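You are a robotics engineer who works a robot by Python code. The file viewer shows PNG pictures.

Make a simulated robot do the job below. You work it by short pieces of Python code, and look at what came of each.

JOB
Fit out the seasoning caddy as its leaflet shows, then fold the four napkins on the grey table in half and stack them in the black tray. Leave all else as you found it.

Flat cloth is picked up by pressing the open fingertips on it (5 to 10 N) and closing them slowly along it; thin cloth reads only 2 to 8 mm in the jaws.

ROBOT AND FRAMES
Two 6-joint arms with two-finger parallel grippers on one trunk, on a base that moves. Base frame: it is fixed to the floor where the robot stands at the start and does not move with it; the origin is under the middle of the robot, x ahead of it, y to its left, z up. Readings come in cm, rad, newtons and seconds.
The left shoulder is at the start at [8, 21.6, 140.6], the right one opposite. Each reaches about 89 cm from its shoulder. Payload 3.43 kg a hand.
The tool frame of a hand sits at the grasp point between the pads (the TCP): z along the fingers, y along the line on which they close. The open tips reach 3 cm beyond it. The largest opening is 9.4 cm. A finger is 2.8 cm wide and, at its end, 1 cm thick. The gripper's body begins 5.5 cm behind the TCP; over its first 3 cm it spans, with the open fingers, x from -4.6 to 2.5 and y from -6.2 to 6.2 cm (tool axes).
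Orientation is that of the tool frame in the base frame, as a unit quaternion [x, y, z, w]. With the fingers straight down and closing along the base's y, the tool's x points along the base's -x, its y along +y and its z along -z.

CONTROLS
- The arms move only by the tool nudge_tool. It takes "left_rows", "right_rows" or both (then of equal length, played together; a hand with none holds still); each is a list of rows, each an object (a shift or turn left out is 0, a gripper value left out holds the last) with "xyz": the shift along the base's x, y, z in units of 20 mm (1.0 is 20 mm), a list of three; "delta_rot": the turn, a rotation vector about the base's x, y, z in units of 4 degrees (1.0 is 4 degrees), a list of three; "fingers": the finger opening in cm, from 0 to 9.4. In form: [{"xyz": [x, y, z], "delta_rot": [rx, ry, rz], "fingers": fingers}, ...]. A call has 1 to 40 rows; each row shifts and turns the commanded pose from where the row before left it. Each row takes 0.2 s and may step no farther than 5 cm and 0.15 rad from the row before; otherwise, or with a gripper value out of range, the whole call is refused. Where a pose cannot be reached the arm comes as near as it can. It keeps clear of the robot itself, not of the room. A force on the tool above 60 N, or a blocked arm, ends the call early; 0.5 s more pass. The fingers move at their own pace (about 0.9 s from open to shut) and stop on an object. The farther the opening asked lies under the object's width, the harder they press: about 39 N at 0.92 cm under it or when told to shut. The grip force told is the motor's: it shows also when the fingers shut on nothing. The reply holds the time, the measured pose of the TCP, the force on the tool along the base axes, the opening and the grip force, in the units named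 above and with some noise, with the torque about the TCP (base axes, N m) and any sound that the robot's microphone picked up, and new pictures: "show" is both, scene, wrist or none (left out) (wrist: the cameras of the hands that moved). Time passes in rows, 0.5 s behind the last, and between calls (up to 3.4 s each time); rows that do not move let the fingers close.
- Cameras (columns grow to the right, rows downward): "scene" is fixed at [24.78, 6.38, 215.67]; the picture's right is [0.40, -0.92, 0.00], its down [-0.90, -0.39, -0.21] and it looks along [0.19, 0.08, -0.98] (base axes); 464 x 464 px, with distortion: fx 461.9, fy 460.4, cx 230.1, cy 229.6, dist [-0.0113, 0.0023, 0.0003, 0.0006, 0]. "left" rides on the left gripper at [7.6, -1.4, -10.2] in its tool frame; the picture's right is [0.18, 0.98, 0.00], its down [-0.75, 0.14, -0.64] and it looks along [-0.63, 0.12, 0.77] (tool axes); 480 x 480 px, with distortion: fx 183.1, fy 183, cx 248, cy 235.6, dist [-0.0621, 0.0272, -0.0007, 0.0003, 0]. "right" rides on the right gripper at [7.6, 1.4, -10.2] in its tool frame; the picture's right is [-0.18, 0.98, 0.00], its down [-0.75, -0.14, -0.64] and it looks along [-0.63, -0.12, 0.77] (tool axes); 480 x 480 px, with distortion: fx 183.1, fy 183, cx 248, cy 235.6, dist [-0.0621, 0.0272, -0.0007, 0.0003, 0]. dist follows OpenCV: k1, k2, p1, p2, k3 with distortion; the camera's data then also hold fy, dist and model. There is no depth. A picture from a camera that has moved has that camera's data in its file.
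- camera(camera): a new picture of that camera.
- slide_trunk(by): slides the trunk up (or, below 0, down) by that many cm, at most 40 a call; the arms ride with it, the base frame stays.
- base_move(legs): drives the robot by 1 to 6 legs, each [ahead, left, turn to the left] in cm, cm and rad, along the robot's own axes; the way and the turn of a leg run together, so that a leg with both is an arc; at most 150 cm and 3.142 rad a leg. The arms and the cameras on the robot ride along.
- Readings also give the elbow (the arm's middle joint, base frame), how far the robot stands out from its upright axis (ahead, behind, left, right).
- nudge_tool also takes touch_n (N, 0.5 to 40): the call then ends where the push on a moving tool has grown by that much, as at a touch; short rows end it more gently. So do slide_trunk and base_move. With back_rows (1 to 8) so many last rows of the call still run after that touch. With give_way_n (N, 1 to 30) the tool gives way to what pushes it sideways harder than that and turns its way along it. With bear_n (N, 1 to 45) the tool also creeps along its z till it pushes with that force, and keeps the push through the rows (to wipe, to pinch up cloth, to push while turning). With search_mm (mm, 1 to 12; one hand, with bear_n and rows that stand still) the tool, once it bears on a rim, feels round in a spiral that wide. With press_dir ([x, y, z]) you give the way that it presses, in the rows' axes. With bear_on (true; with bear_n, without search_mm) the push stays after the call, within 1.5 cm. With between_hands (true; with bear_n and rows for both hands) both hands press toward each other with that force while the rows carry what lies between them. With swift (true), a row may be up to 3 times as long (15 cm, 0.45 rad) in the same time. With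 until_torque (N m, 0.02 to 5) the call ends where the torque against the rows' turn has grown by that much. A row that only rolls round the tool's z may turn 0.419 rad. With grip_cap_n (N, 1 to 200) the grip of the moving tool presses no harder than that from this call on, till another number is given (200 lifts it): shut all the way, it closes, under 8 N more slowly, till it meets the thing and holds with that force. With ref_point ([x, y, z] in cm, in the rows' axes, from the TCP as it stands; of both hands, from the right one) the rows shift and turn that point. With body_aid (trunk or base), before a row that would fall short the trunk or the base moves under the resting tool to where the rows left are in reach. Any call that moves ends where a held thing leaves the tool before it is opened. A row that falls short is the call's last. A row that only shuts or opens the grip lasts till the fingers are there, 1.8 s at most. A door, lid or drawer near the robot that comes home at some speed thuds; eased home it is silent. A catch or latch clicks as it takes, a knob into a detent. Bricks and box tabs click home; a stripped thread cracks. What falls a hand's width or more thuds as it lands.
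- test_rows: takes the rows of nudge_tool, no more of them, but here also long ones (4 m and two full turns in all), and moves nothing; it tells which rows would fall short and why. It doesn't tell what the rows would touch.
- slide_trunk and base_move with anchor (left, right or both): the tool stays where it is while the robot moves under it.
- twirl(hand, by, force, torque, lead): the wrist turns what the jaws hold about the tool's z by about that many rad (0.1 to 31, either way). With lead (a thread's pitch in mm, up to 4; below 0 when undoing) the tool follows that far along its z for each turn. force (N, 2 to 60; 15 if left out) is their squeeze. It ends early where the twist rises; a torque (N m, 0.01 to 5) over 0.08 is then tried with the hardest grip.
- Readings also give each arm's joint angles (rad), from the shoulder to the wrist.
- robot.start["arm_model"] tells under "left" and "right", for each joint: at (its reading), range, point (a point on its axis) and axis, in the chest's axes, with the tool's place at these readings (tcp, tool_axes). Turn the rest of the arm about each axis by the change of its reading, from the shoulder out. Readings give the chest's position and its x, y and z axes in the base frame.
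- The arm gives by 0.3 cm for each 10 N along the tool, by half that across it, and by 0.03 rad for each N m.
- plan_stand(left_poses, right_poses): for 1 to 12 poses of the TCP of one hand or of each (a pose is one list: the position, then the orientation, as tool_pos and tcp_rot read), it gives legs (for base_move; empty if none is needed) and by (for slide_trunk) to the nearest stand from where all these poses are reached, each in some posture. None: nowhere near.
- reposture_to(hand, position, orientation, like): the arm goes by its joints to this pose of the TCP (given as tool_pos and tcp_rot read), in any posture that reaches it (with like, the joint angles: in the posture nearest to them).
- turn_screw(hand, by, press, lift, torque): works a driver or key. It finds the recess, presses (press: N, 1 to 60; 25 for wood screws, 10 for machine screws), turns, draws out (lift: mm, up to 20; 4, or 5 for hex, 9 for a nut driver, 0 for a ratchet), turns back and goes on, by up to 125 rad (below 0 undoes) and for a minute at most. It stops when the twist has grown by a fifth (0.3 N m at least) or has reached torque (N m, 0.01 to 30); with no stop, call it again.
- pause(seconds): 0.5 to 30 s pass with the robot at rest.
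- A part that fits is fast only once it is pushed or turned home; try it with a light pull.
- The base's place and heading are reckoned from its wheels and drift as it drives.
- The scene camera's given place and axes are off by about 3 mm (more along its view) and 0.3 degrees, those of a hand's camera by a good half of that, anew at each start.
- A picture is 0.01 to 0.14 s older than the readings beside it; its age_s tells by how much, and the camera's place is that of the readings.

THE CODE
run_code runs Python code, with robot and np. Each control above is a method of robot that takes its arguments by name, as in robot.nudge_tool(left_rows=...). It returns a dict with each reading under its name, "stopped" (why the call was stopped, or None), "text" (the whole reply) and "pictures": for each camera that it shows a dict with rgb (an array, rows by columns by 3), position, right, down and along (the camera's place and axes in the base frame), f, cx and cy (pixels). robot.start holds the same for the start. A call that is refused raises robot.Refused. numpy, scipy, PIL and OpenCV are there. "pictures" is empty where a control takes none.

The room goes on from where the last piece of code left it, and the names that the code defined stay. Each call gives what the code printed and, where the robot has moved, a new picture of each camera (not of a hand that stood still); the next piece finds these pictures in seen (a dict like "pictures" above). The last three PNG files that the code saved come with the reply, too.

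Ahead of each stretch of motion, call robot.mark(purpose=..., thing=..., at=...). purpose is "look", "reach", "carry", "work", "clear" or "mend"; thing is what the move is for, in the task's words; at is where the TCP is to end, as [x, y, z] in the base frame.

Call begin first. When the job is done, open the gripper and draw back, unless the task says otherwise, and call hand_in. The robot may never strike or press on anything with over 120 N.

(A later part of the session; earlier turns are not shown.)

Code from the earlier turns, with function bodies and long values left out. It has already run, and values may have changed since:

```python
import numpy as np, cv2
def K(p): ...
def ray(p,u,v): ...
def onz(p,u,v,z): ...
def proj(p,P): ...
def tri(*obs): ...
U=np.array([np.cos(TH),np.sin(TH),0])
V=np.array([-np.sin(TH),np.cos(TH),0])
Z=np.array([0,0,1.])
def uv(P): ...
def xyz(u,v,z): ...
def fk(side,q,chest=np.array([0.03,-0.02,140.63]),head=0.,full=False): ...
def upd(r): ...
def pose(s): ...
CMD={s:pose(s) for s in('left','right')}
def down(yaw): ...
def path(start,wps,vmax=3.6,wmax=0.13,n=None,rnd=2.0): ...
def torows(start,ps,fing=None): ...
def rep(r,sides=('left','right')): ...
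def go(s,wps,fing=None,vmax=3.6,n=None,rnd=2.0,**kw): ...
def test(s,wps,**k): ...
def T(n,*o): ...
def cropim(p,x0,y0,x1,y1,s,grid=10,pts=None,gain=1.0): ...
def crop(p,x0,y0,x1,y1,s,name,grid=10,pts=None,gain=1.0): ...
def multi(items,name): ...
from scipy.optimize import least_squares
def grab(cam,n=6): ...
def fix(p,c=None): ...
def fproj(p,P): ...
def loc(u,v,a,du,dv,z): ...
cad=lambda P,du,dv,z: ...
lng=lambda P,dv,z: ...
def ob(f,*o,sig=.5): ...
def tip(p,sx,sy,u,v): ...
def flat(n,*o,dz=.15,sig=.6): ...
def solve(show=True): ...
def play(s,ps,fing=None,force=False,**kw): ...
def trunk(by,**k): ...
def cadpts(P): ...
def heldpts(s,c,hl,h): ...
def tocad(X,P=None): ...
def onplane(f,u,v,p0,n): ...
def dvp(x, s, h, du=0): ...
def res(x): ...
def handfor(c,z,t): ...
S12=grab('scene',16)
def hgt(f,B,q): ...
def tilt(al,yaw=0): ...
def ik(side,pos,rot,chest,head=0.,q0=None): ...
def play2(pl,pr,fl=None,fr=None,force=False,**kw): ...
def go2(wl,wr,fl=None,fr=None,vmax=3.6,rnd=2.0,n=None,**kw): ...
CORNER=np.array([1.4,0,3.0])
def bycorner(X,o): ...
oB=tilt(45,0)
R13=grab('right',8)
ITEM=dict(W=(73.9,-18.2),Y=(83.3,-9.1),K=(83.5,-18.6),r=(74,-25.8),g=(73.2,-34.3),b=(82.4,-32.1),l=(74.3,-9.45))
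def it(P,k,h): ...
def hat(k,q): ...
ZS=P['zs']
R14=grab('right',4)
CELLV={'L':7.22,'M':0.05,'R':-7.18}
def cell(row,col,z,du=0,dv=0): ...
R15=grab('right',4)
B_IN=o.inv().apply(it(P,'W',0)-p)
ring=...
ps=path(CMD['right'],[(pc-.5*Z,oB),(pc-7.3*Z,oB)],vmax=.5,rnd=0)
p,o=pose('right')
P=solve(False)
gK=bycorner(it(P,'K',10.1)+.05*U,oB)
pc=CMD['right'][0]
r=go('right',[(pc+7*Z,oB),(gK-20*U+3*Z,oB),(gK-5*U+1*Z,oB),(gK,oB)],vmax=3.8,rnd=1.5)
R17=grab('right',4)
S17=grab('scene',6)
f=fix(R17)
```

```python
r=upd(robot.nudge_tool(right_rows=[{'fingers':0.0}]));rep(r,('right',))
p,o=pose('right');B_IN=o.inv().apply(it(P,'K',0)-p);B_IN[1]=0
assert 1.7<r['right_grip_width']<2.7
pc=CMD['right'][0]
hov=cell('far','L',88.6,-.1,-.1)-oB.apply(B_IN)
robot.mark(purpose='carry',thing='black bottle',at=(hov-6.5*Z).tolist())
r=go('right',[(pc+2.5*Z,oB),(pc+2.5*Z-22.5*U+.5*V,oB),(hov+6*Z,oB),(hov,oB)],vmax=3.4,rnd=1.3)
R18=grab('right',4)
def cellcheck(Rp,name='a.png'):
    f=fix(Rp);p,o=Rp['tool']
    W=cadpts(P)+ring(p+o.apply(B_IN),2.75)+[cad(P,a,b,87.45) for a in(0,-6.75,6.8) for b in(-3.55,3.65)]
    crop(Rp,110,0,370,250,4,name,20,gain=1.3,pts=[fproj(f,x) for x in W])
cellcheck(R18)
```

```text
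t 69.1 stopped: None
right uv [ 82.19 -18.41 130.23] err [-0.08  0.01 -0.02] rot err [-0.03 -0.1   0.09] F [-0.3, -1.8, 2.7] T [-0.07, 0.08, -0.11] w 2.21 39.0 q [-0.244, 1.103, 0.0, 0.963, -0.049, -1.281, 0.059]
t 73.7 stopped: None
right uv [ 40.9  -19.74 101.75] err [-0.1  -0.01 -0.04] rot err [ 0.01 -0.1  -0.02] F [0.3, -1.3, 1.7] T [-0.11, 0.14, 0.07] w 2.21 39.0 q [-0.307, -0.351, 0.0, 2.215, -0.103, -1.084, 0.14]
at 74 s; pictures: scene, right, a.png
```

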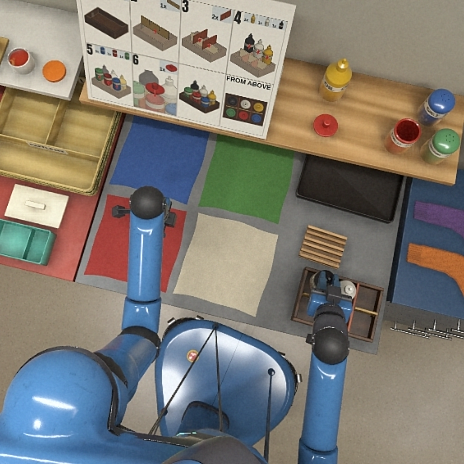

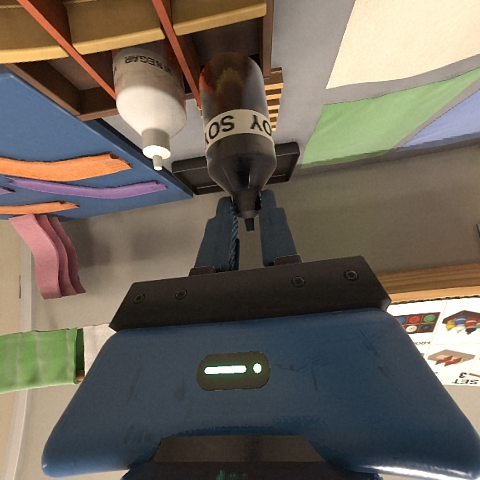

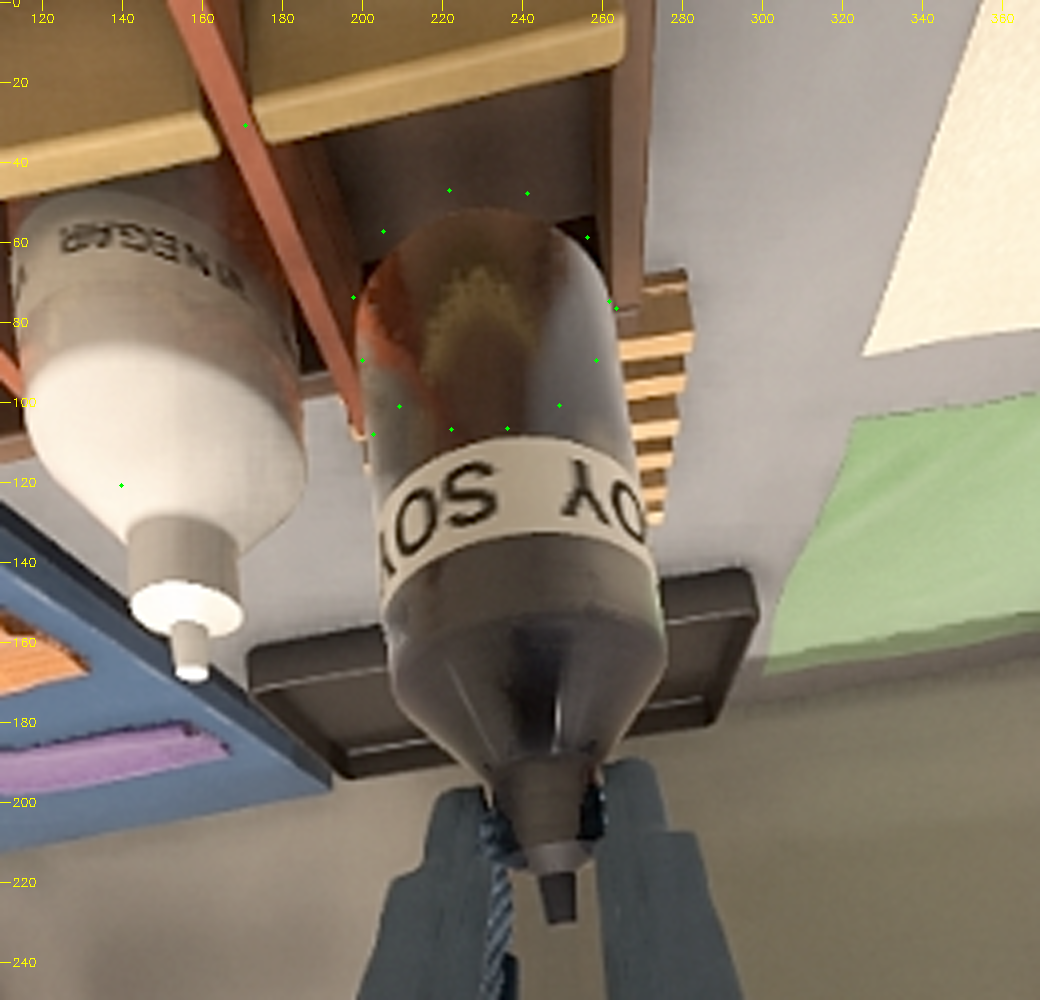

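```python
print('leaflet corner',uv(onz(fix(S12),266,139,117.2)),'stand',uv(onz(fix(R13),365,145,117.05)),uv(onz(fix(R13),405,100,117.05)))
def lower(dz,du=0,dv=0,thing='',touch=7):
    pc,o=CMD['right'];pc=pc+du*U+dv*V
    robot.mark(purpose='carry',thing=thing,at=(pc-dz*Z).tolist())
    r=play('right',path(CMD['right'],[(pc-.5*Z,o),(pc-(dz+.4)*Z,o)],vmax=.5,rnd=0),touch_n=touch)
    p,o=pose('right');b=tocad(p+o.apply(B_IN));print('bottom',b);return b
b=lower(6.5,0,-.05,'black bottle')
assert b[2]<82.4
robot.mark(purpose='clear',thing='black bottle',at=(CMD['right'][0]+6*Z).tolist())
r=upd(robot.nudge_tool(right_rows=[{'fingers':3.8}]))
oY=tilt(45,8);hd=np.cos(np.radians(8))*U+np.sin(np.radians(8))*V
gY=bycorner(it(P,'Y',10.15)+.15*U,oY)
pc=CMD['right'][0]
robot.mark(purpose='reach',thing='yellow bottle',at=gY.tolist())
r=go('right',[(pc+7*Z,oB),(gY-20*hd+3*Z,oY),(gY-5*hd+1*Z,oY),(gY,oY)],vmax=3.8,rnd=1.5)
R19=grab('right',4)
f=fix(R19)
crop(R19,170,100,330,270,4,'a.png',10,pts=[fproj(f,it(P,'Y',h)) for h in (10,11.65,13.07)])
```

```text
leaflet corner [ 67.89   3.05 117.2 ] stand [ 86.79   3.09 117.05] [ 76.63   3.07 117.05]
t 77.5 stopped: None
right uv [ 40.9  -19.8   95.22] err [-0.1  -0.02  0.33] rot err [-0.01 -0.36  0.09] F [-1.7, -1.5, 8.0] T [-0.13, -0.08, 0.08] w 2.21 39.1 q [-0.304, -0.365, 0.0, 2.019, -0.119, -0.871, 0.164]
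bottom [ 3.48  7.03 82.03]
t 83.0 stopped: None
right uv [ 82.1   -9.23 130.36] err [-0.07 -0.02  0.06] rot err [-0.03 -0.14 -0.04] F [-1.8, -0.6, 2.2] T [-0.3, -0.28, -0.1] w 3.81 0.0 q [-0.356, 1.143, 0.0, 0.881, -0.031, -1.239, 0.037]
at 83 s; pictures: scene, right, a.png
```

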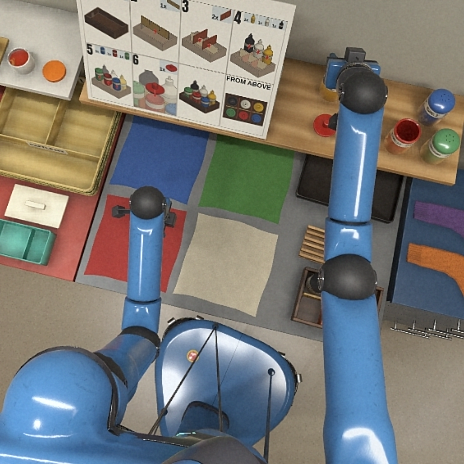

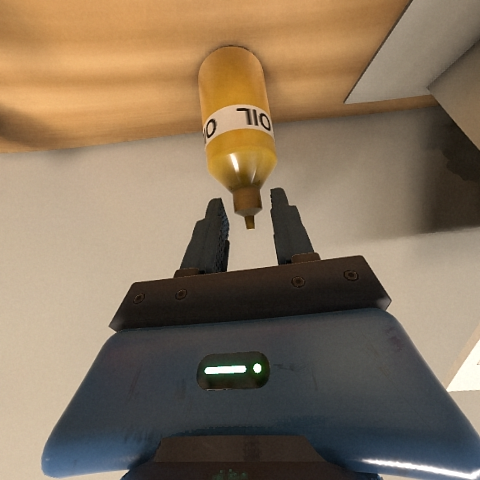

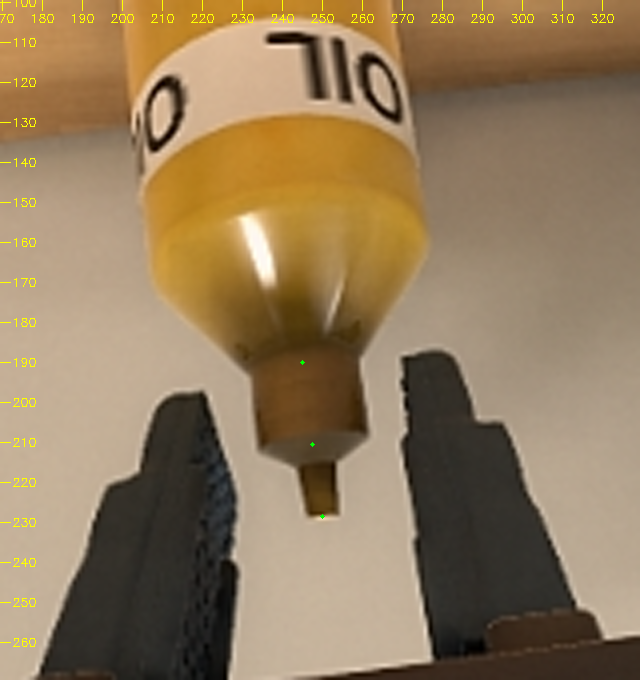

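```python
r=upd(robot.nudge_tool(right_rows=[{'fingers':0.0}]));rep(r,('right',))
p,o=pose('right');B_IN=o.inv().apply(it(P,'Y',0)-p);B_IN[1]=0
assert 1.7<r['right_grip_width']<2.7
pc=CMD['right'][0];oP=tilt(45,-5)
hov=cell('far','R',88.6,-.05,-.12)-oP.apply(B_IN)
robot.mark(purpose='carry',thing='yellow bottle',at=(hov-6.5*Z).tolist())
r=go('right',[(pc+4.8*Z-.5*hd,oY),(pc+4.8*Z-22.5*hd,oY),(hov+8*Z,oP),(hov,oP)],vmax=3.4,rnd=1.2)
R20=grab('right',4);cellcheck(R20)
```

```text
t 84.4 stopped: None
right uv [ 82.09  -9.25 130.31] err [-0.08 -0.04  0.01] rot err [-0.07  0.12 -0.04] F [-1.6, 0.4, 1.8] T [-0.26, -0.2, -0.31] w 2.21 38.9 q [-0.356, 1.141, 0.0, 0.887, -0.031, -1.244, 0.037]
t 89.7 stopped: None
right uv [ 40.35 -34.09 102.01] err [-0.06 -0.05  0.14] rot err [-0.04  0.03 -0.01] F [-0.3, -0.8, 1.8] T [0.07, 0.0, 0.03] w 2.21 39.1 q [0.257, -0.302, 0.0, 2.189, 0.267, -1.145, -0.365]
at 90 s; pictures: scene, right, a.png
```

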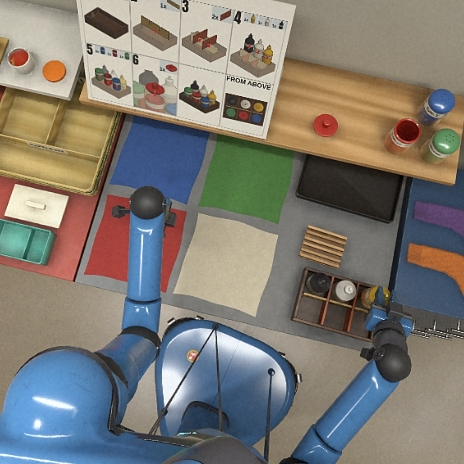

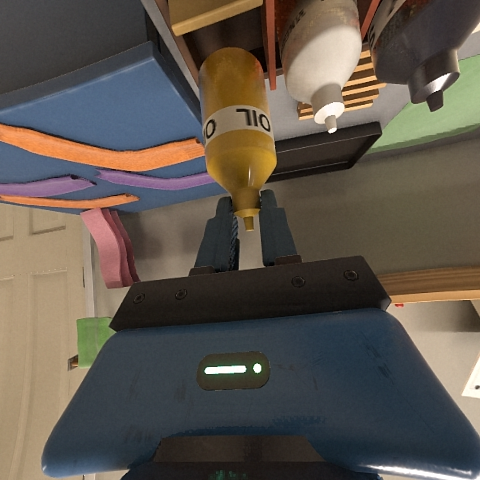

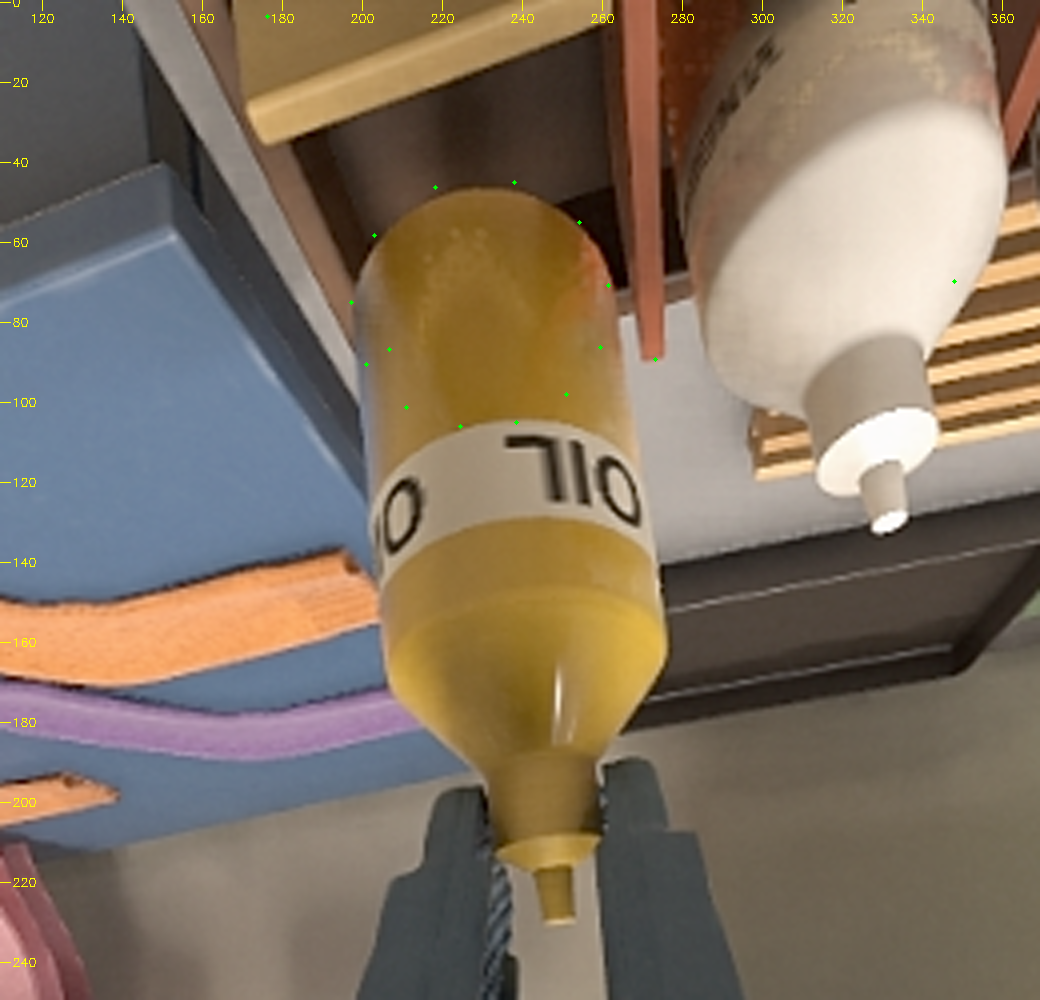

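```python
b=lower(6.6,0,-.05,'yellow bottle')
assert b[2]<82.4
robot.mark(purpose='clear',thing='yellow bottle',at=(CMD['right'][0]+6*Z).tolist())
r=upd(robot.nudge_tool(right_rows=[{'fingers':4.2}]))
f=fix(R14)
pts=[fproj(f,x) for k in 'rg' for x in ring(it(P,k,7.3),2.75,16)]
f=fix(R17)
pts2=[fproj(f,x) for x in ring(it(P,'b',7.3),2.75,16)+[it(P,'b',P['hd'])]]
multi([(R14,0,140,200,225,5,1,pts),(R17,20,130,140,215,4,1,pts2)],'a.png')
f=fix(R14);crop(R14,290,0,390,110,7,'b.png',pts=[fproj(f,x) for x in ring(it(P,'l',P['hl']),2.8,16)+ring(it(P,'l',P['hk']),.78,8)])
```

```text
t 93.3 stopped: None
right uv [ 40.33 -34.09  95.3 ] err [-0.08  0.    0.43] rot err [-0.13 -0.33 -0.05] F [-0.1, -1.0, 7.6] T [0.11, -0.06, 0.08] w 2.21 38.9 q [0.26, -0.321, 0.0, 1.988, 0.307, -0.93, -0.44]
bottom [ 3.55 -7.4  82.04]
at 95 s; pictures: scene, right, a.png, b.png
```

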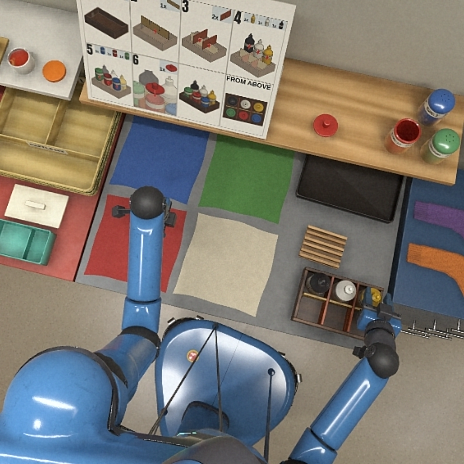

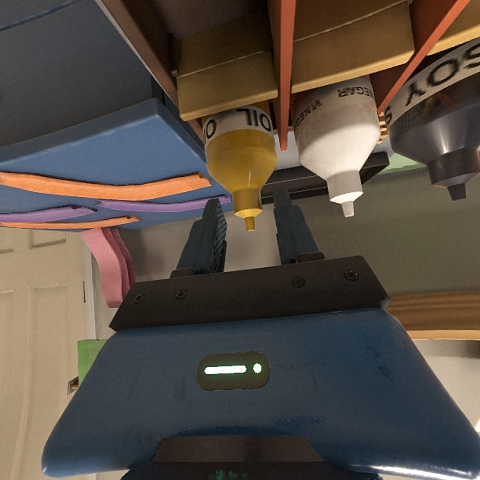

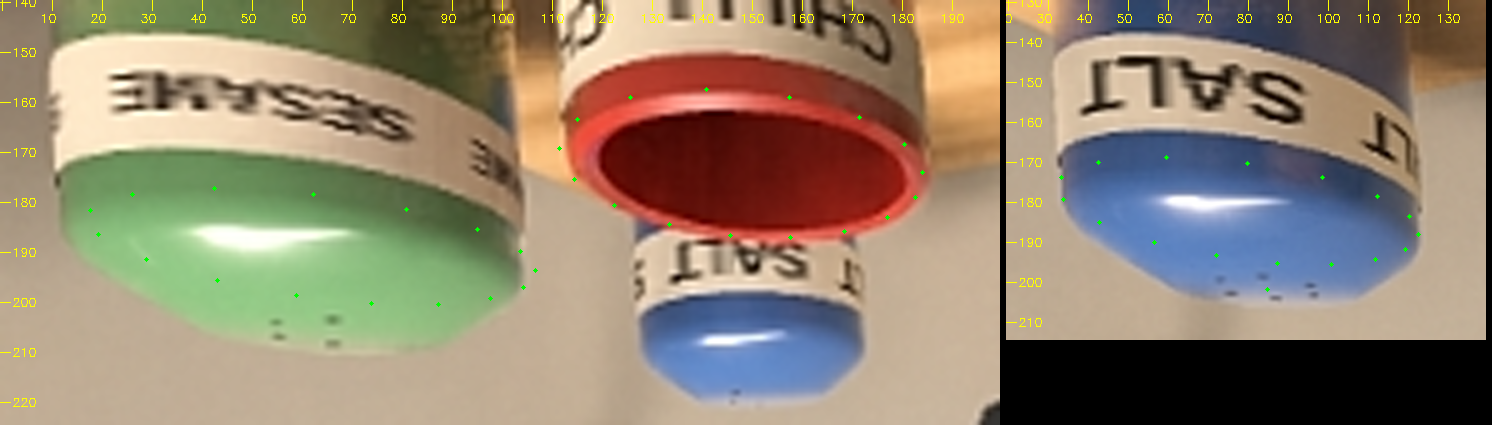

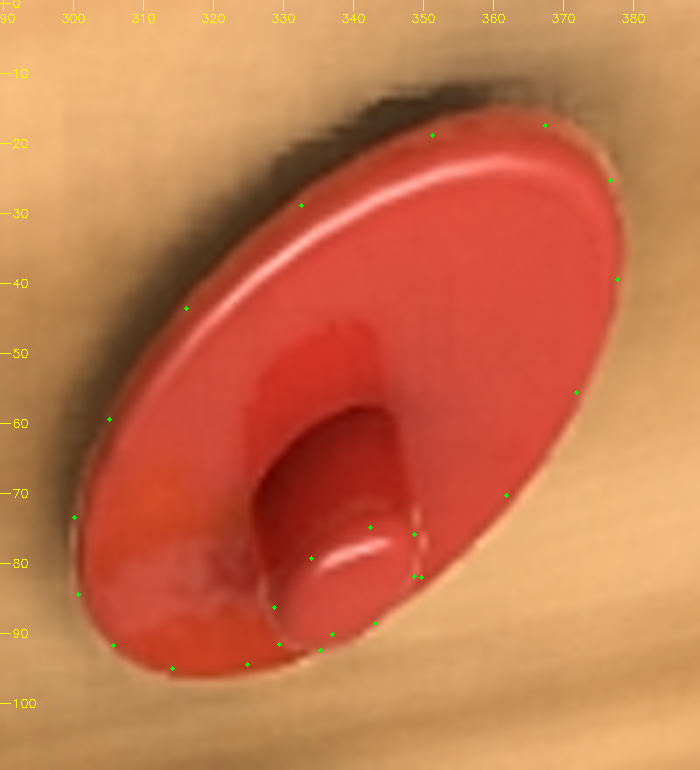

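```python
def cyl(obs,c0,r0=2.75):
    rays=[ray(fix(p),u,v) for p,u,v in obs]
    def res(x):
        c=xyz(x[0],x[1],0)[:2];out=[]
        for o,d in rays:
            d2=d[:2]/np.linalg.norm(d[:2]);w=c-o[:2];out.append(abs(w[0]*d2[1]-w[1]*d2[0])-x[2])
        return np.r_[out,(x[2]-r0)*.5,(x[0]-c0[0])*.1]
    r=least_squares(res,[*c0,r0]);return r.x.round(2),r.fun.round(2)
J={}
for k,o in dict(r=[(R13,166.7,182),(R13,212.3,180.5),(R14,113,165),(R14,185.3,173)],g=[(R13,103.3,191),(R13,152.5,194),(R14,11.3,180),(R14,104.3,193)],b=[(R13,161.5,205),(R13,194.3,204.5),(R14,127.7,208),(R14,172.3,208),(R17,33.5,174),(R17,122.7,187)]).items():
    x_,e=cyl(o,(P['i'+k+'u'],P['i'+k+'v']));print(k,x_,e);J[k]=xyz(x_[0],x_[1],ZS)
oJ=tilt(38,0)
gr=bycorner(J['r']+5.55*Z-.1*U,oJ)
pc,oc_=CMD['right']
wps=[(pc+7*Z,oc_),(gr-13*U+4*Z,oJ),(gr-5*U+2.5*Z,oJ),(gr,oJ)]
ps=path(CMD['right'],wps,vmax=3.6,rnd=1.3)
robot.mark(purpose='reach',thing='red jar',at=gr.tolist())
r=play('right',ps,[None]*4+[6.7]*(len(ps)-4))
R21=grab('right',4);f=fix(R21)
crop(R21,120,90,380,270,4,'a.png',20,pts=[fproj(f,x) for x in ring(J['r']+7.3*Z,2.75,16)])
```

```text
r [ 73.85 -25.81   2.79] [ 0.02  0.   -0.01  0.    0.02  0.02]
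g [ 73.47 -34.28   2.8 ] [-0.01 -0.02  0.01  0.02  0.02  0.  ]
b [ 82.33 -32.     2.76] [ 0.02 -0.01 -0.03  0.01  0.01  0.    0.    0.02]
t 99.1 stopped: None
right uv [ 72.98 -25.9  125.99] err [-0.03 -0.09  0.17] rot err [-0.34 -0.14 -0.  ] F [-0.6, -0.9, 2.2] T [-0.26, -0.16, -0.08] w 6.7 0.0 q [-0.122, 0.846, 0.0, 1.421, 0.03, -1.602, -0.045]
at 99 s; pictures: scene, right, a.png
```

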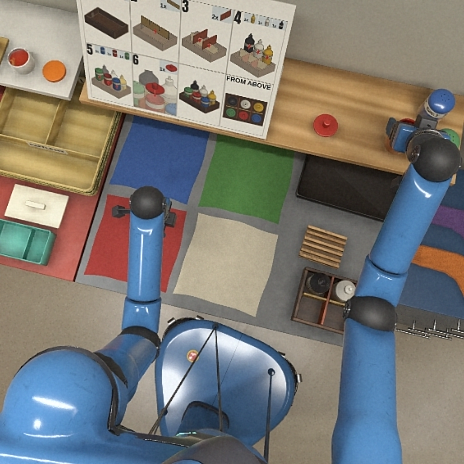

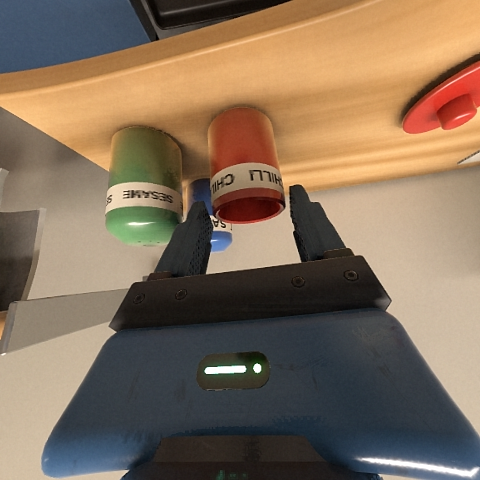

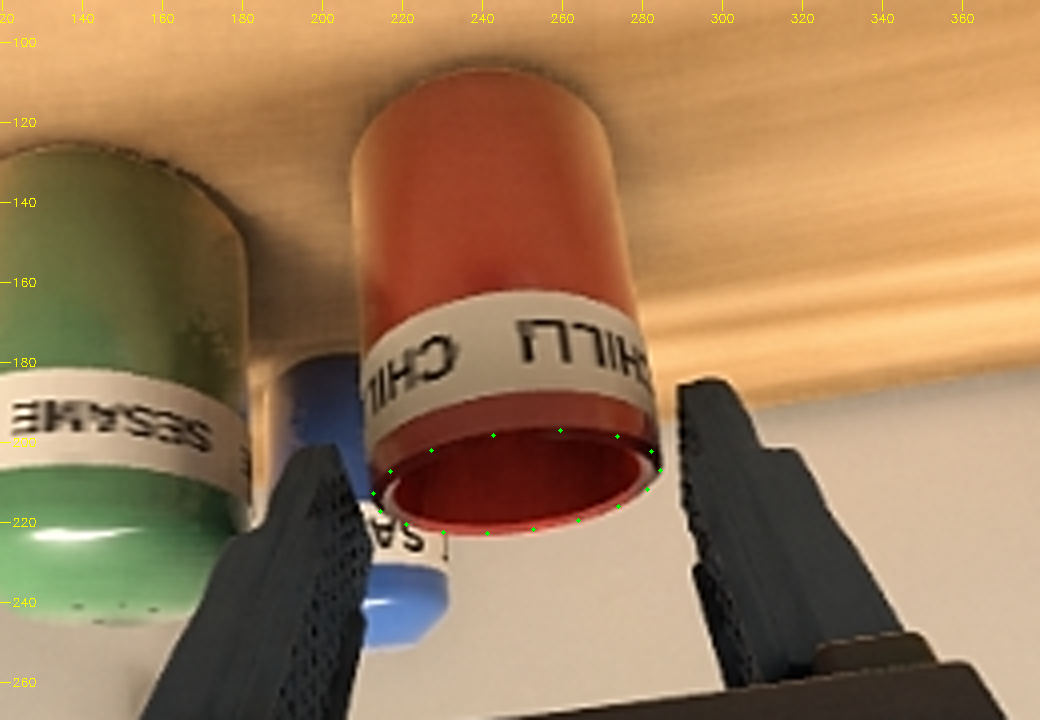

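```python
r=upd(robot.nudge_tool(right_rows=[{'fingers':0.0}]));rep(r,('right',))
p,o=pose('right');B_IN=o.inv().apply(J['r']-p);B_IN[1]=0
assert 5.1<r['right_grip_width']<6.1
pc=CMD['right'][0]
hov=cell('near','M',88.6,-.05,-.1)-oJ.apply(B_IN)
robot.mark(purpose='carry',thing='red jar',at=(hov-6.5*Z).tolist())
r=go('right',[(pc+2.5*Z,oJ),(pc+2.5*Z-13*U,oJ),(hov+10.5*Z,oJ),(hov,oJ)],vmax=3.0,rnd=1.2)
R22=grab('right',4);cellcheck(R22)
```

```text
t 100.6 stopped: None
right uv [ 72.94 -25.83 125.98] err [-0.07 -0.02  0.16] rot err [-0.08 -0.22 -0.04] F [-0.3, -1.1, 3.5] T [-0.11, -0.17, -0.1] w 5.51 38.7 q [-0.122, 0.845, 0.0, 1.424, 0.033, -1.6, -0.044]
t 105.6 stopped: None
right uv [ 33.81 -26.6   97.58] err [ 0.01 -0.05  0.04] rot err [-0.01 -0.22  0.11] F [0.4, -1.8, 1.4] T [0.05, -0.03, 0.05] w 5.51 38.4 q [0.049, -0.51, 0.0, 2.236, 0.157, -1.077, -0.255]
at 106 s; pictures: scene, right, a.png
```

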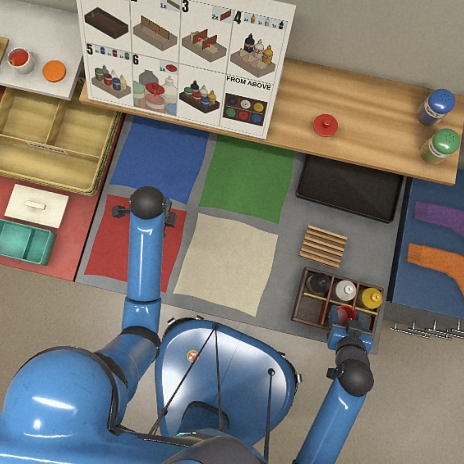

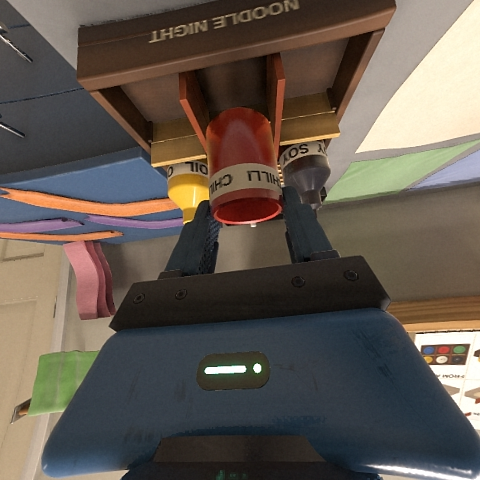

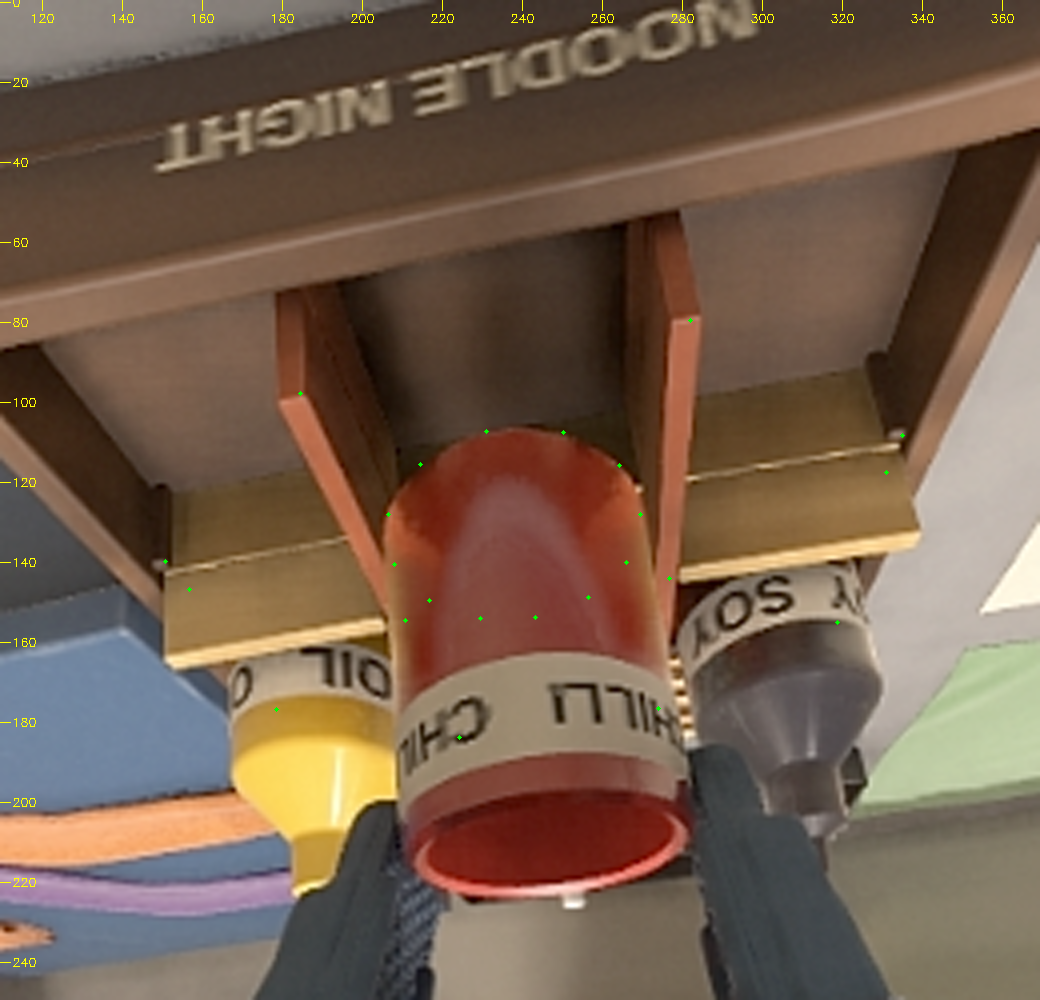

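```python
b=lower(6.55,0,-.05,'red jar')
assert b[2]<82.5
RED_AT=cad(P,b[0],b[1],82.07)
robot.mark(purpose='clear',thing='red jar',at=(CMD['right'][0]+10*Z).tolist())
r=upd(robot.nudge_tool(right_rows=[{'fingers':7.0}]))
oG=tilt(38,0)
gg=bycorner(J['g']+5.5*Z-.05*U,oG)
pc,oc_=CMD['right']
wps=[(pc+11.5*Z,oc_),(gg-13*U+4*Z,oG),(gg-5*U+2.5*Z,oG),(gg,oG)]
robot.mark(purpose='reach',thing='green jar',at=gg.tolist())
r=go('right',wps,vmax=3.6,rnd=1.3)
R23=grab('right',4);f=fix(R23);S23=grab('scene',6)
multi([(R23,150,90,350,270,4,1,[fproj(f,x) for x in ring(J['g']+7.3*Z,2.75,16)]),(S23,285,255,395,350,6,1.3)],'a.png')
```

```text
t 109.7 stopped: stopped in row 17 (right hand): the force on the tool changed by as much as was asked; the commanded pose now lies on the row's line, as far along as the tool got
right uv [ 33.77 -26.71  90.99] err [-0.03 -0.11  0.4 ] rot err [-0.08 -0.22 -0.04] F [-0.8, 0.6, 4.3] T [-0.3, 0.03, -0.33] w 5.51 39.1 q [0.054, -0.497, 0.0, 2.023, 0.183, -0.878, -0.304]
bottom [-3.62 -0.23 82.05]
t 114.8 stopped: None
right uv [ 72.75 -34.16 125.76] err [ 0.07  0.12 -0.01] rot err [-0.14  0.03  0.07] F [-0.3, -1.4, 3.1] T [-0.24, 0.04, -0.09] w 7.0 0.1 q [0.024, 0.864, 0.0, 1.374, 0.124, -1.585, -0.161]
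at 115 s; pictures: scene, right, a.png
```

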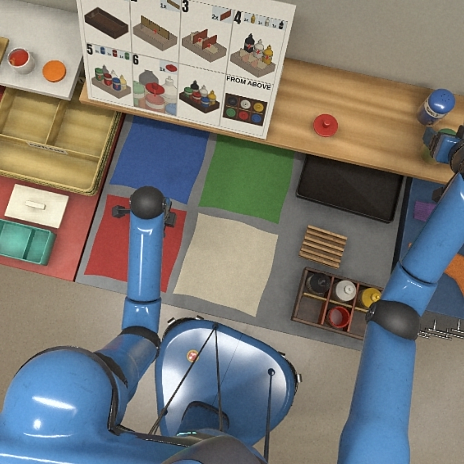

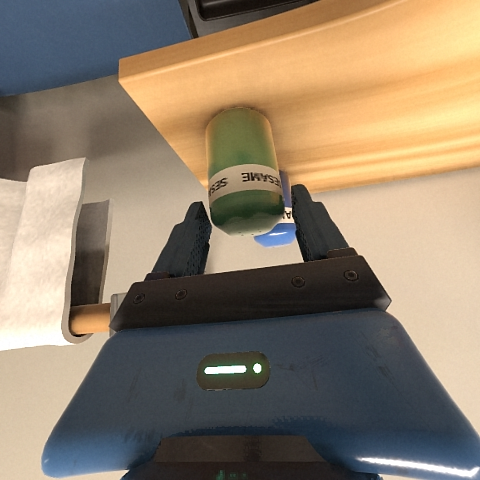

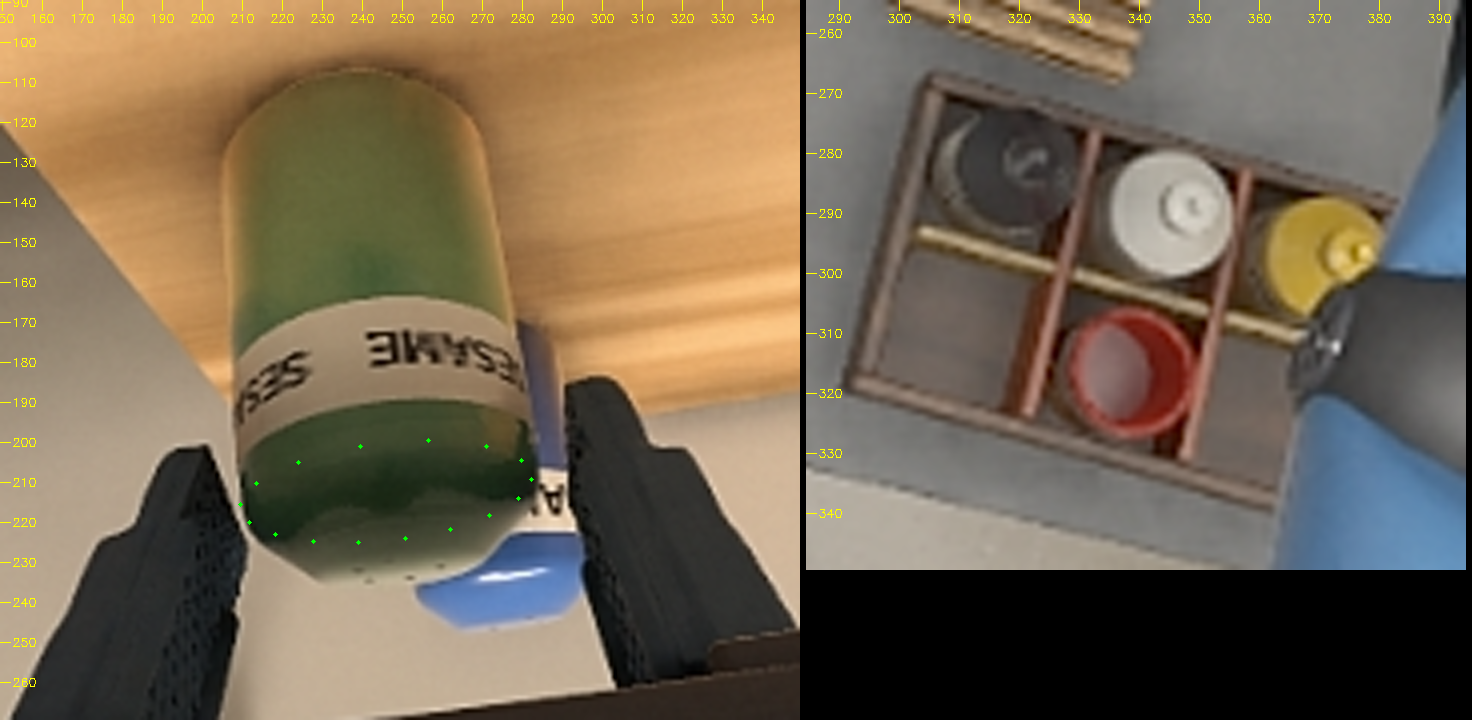

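```python
r=upd(robot.nudge_tool(right_rows=[{'fingers':0.0}]));rep(r,('right',))
p,o=pose('right');B_IN=o.inv().apply(J['g']-p);B_IN[1]=0
assert 5.1<r['right_grip_width']<6.1
pc=CMD['right'][0];oP=tilt(38,27)
hov=cell('near','L',88.6,-.05,-.08)-oP.apply(B_IN)
robot.mark(purpose='carry',thing='green jar',at=(hov-6.5*Z).tolist())
r=go('right',[(pc+2.5*Z,oG),(pc+2.5*Z-13*U+2*V,oG),(hov+10.5*Z,oP),(hov,oP)],vmax=3.2,rnd=1.2)
R24=grab('right',4);cellcheck(R24)
```

```text
t 116.8 stopped: None
right uv [ 72.67 -34.2  125.8 ] err [-0.01  0.08  0.03] rot err [-0.14  0.03  0.07] F [-1.2, -1.2, 3.3] T [-0.07, 0.1, -0.37] w 5.41 39.2 q [0.024, 0.864, 0.0, 1.379, 0.124, -1.59, -0.161]
t 121.6 stopped: None
right uv [ 34.2  -19.64  97.34] err [-0.1   0.09 -0.02] rot err [ 0.01  0.1  -0.08] F [-1.2, 0.4, 1.0] T [-0.24, -0.08, -0.14] w 5.41 38.9 q [-0.035, -0.463, 0.0, 2.203, 0.389, -1.201, -0.653]
at 122 s; pictures: scene, right, a.png
```

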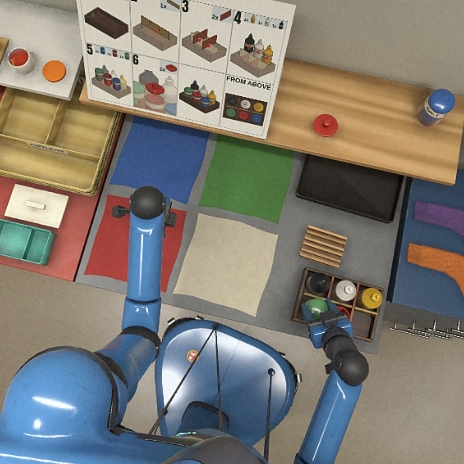

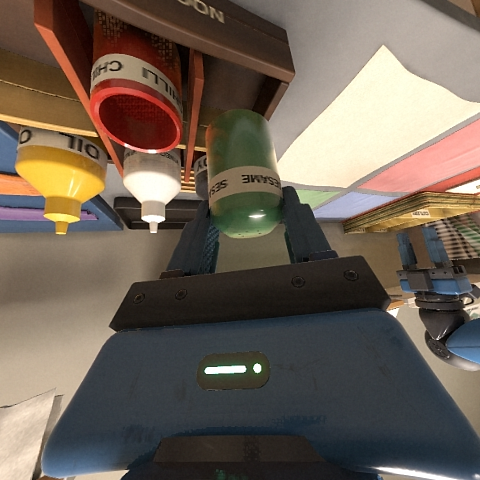

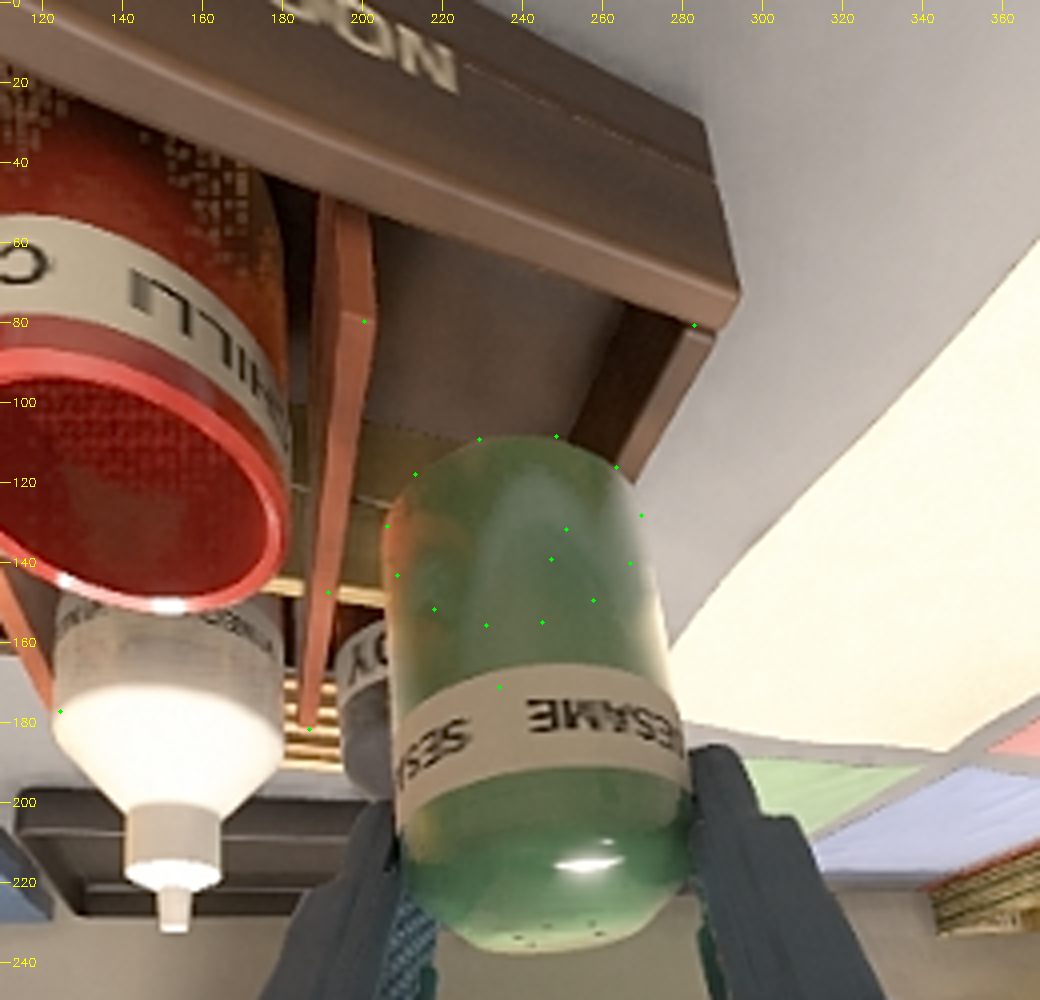

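```python
b=lower(6.55,0,-.08,'green jar')
assert b[2]<82.5
robot.mark(purpose='clear',thing='green jar',at=(CMD['right'][0]+10*Z).tolist())
r=upd(robot.nudge_tool(right_rows=[{'fingers':6.3}]));rep(r,('right',))
oU=tilt(43,-3)
gb=bycorner(J['b']+5.55*Z-.0*U,oU)
pc,oc_=CMD['right']
wps=[(pc+4*Z,oc_),(pc+11.5*Z,tilt(38,22)),(gb-21*U+4*Z+1*V,oU),(gb-5*U+2*Z,oU),(gb,oU)]
ps=path(CMD['right'],wps,vmax=3.6,rnd=1.2)
robot.mark(purpose='reach',thing='blue jar',at=gb.tolist())
r=play('right',ps,[None]*5+[7.0]*(len(ps)-5))
R25=grab('right',4);f=fix(R25);S25=grab('scene',6)
multi([(R25,150,90,350,270,4,1,[fproj(f,x) for x in ring(J['b']+7.3*Z,2.75,16)]),(S25,285,255,395,350,6,1.3)],'a.png')
```

```text
t 125.8 stopped: stopped in row 17 (right hand): the force on the tool changed by as much as was asked; the commanded pose now lies on the row's line, as far along as the tool got
right uv [ 34.18 -19.67  90.69] err [-0.12  0.14  0.28] rot err [-0.05 -0.07 -0.09] F [-0.9, 0.6, 2.6] T [-0.41, -0.18, -0.16] w 5.41 38.8 q [-0.033, -0.454, 0.0, 1.988, 0.431, -1.011, -0.747]
bottom [-3.75  7.18 81.93]
t 127.3 stopped: None
right uv [ 34.3  -19.73  90.65] err [ 0.12 -0.06 -0.04] rot err [0. 0. 0.] F [-1.0, 0.6, 2.9] T [-0.51, -0.1, -0.17] w 6.29 0.1 q [-0.031, -0.45, 0.0, 1.984, 0.431, -1.011, -0.749]
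t 132.4 stopped: None
right uv [ 81.38 -32.07 125.64] err [ 0.07 -0.12 -0.1 ] rot err [0.25 0.12 0.29] F [-0.7, -0.1, 2.9] T [-0.2, 0.02, -0.18] w 7.0 0.1 q [-0.04, 1.058, 0.0, 0.925, 0.07, -1.237, -0.086]
at 132 s; pictures: scene, right, a.png
```

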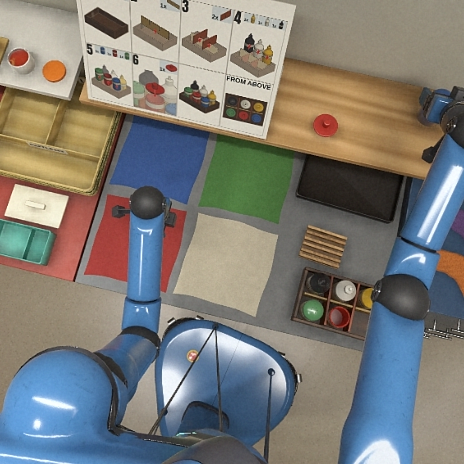

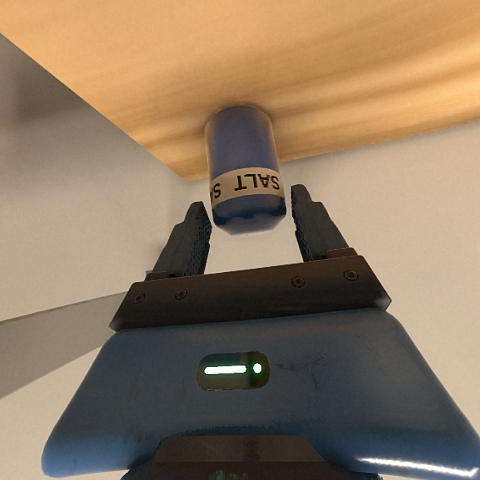

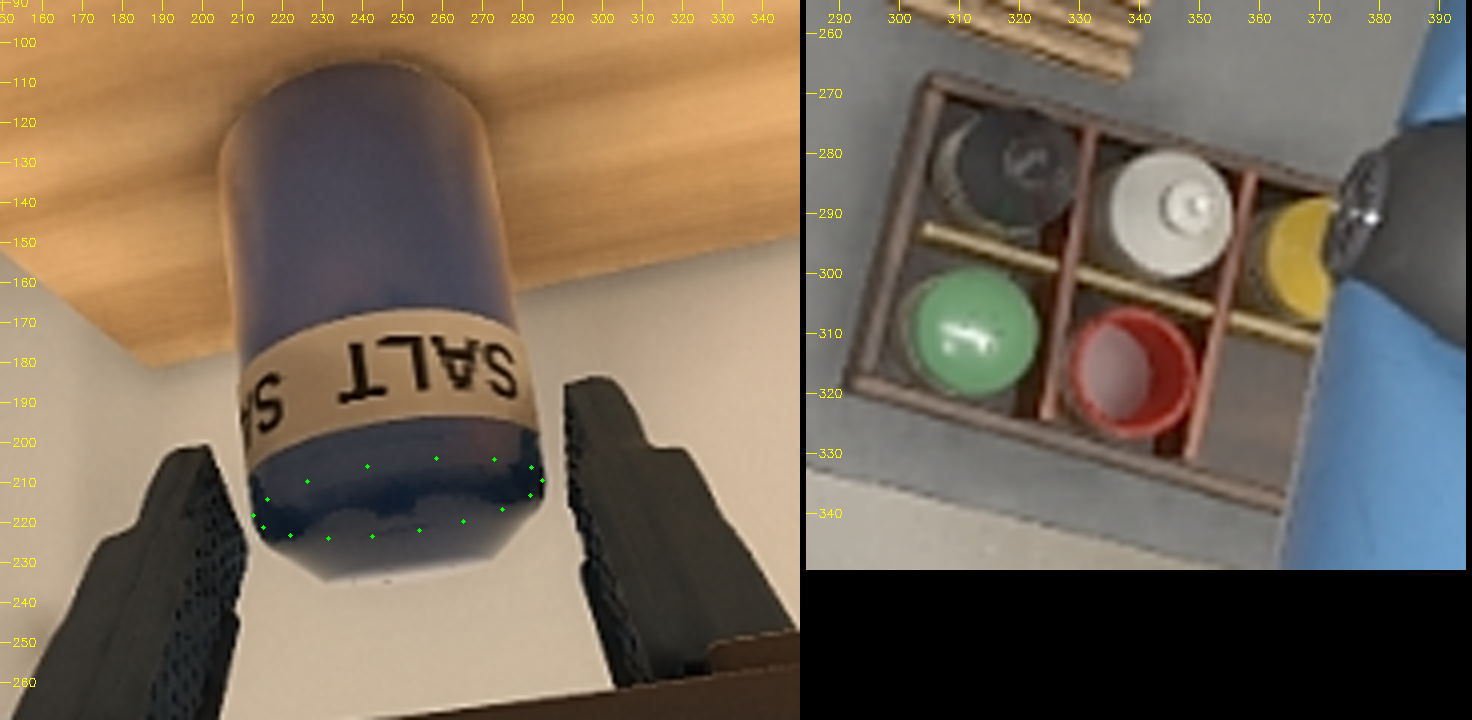

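```python
pc,oc_=CMD['right']
r=play('right',[(pc+.35*Z+.1*V,oc_)])
r=upd(robot.nudge_tool(right_rows=[{'fingers':0.0}]));rep(r,('right',))
p,o=pose('right');B_IN=o.inv().apply(J['b']-p);B_IN[1]=0
print('corner h',(p+o.apply(CORNER))[2]-ZS)
assert 5.1<r['right_grip_width']<6.1
pc=CMD['right'][0];oP=tilt(43,-30)
hov=cell('near','R',88.6,0,-.15)-oP.apply(B_IN)
robot.mark(purpose='carry',thing='blue jar',at=(hov-6.5*Z).tolist())
r=go('right',[(pc+2.5*Z,oU),(pc+2.5*Z-21.5*U+1*V,oU),(hov+10.5*Z,oP),(hov,oP)],vmax=3.2,rnd=1.2)
R26=grab('right',6);cellcheck(R26)
```

```text
t 133.0 stopped: None
right uv [ 81.43 -31.95 125.99] err [ 0.12 -0.1  -0.1 ] rot err [0.29 0.12 0.19] F [-0.7, -0.7, 2.5] T [-0.15, 0.04, -0.34] w 7.0 0.1 q [-0.042, 1.063, 0.0, 0.925, 0.066, -1.243, -0.082]
t 134.2 stopped: None
right uv [ 81.44 -31.95 126.  ] err [ 0.13 -0.1  -0.09] rot err [ 0.19 -0.04  0.15] F [0.4, -0.9, 4.3] T [-0.02, -0.01, -0.23] w 5.41 38.5 q [-0.042, 1.061, 0.0, 0.93, 0.066, -1.243, -0.082]
corner h 5.812620335264285
t 139.3 stopped: None
right uv [ 33.76 -33.47  97.46] err [ 0.14 -0.09 -0.1 ] rot err [0.11 0.26 0.15] F [1.2, -1.8, 0.6] T [0.15, 0.06, 0.05] w 5.41 38.8 q [0.04, -0.494, 0.0, 2.192, -0.244, -0.988, 0.36]
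at 139 s; pictures: scene, right, a.png
```

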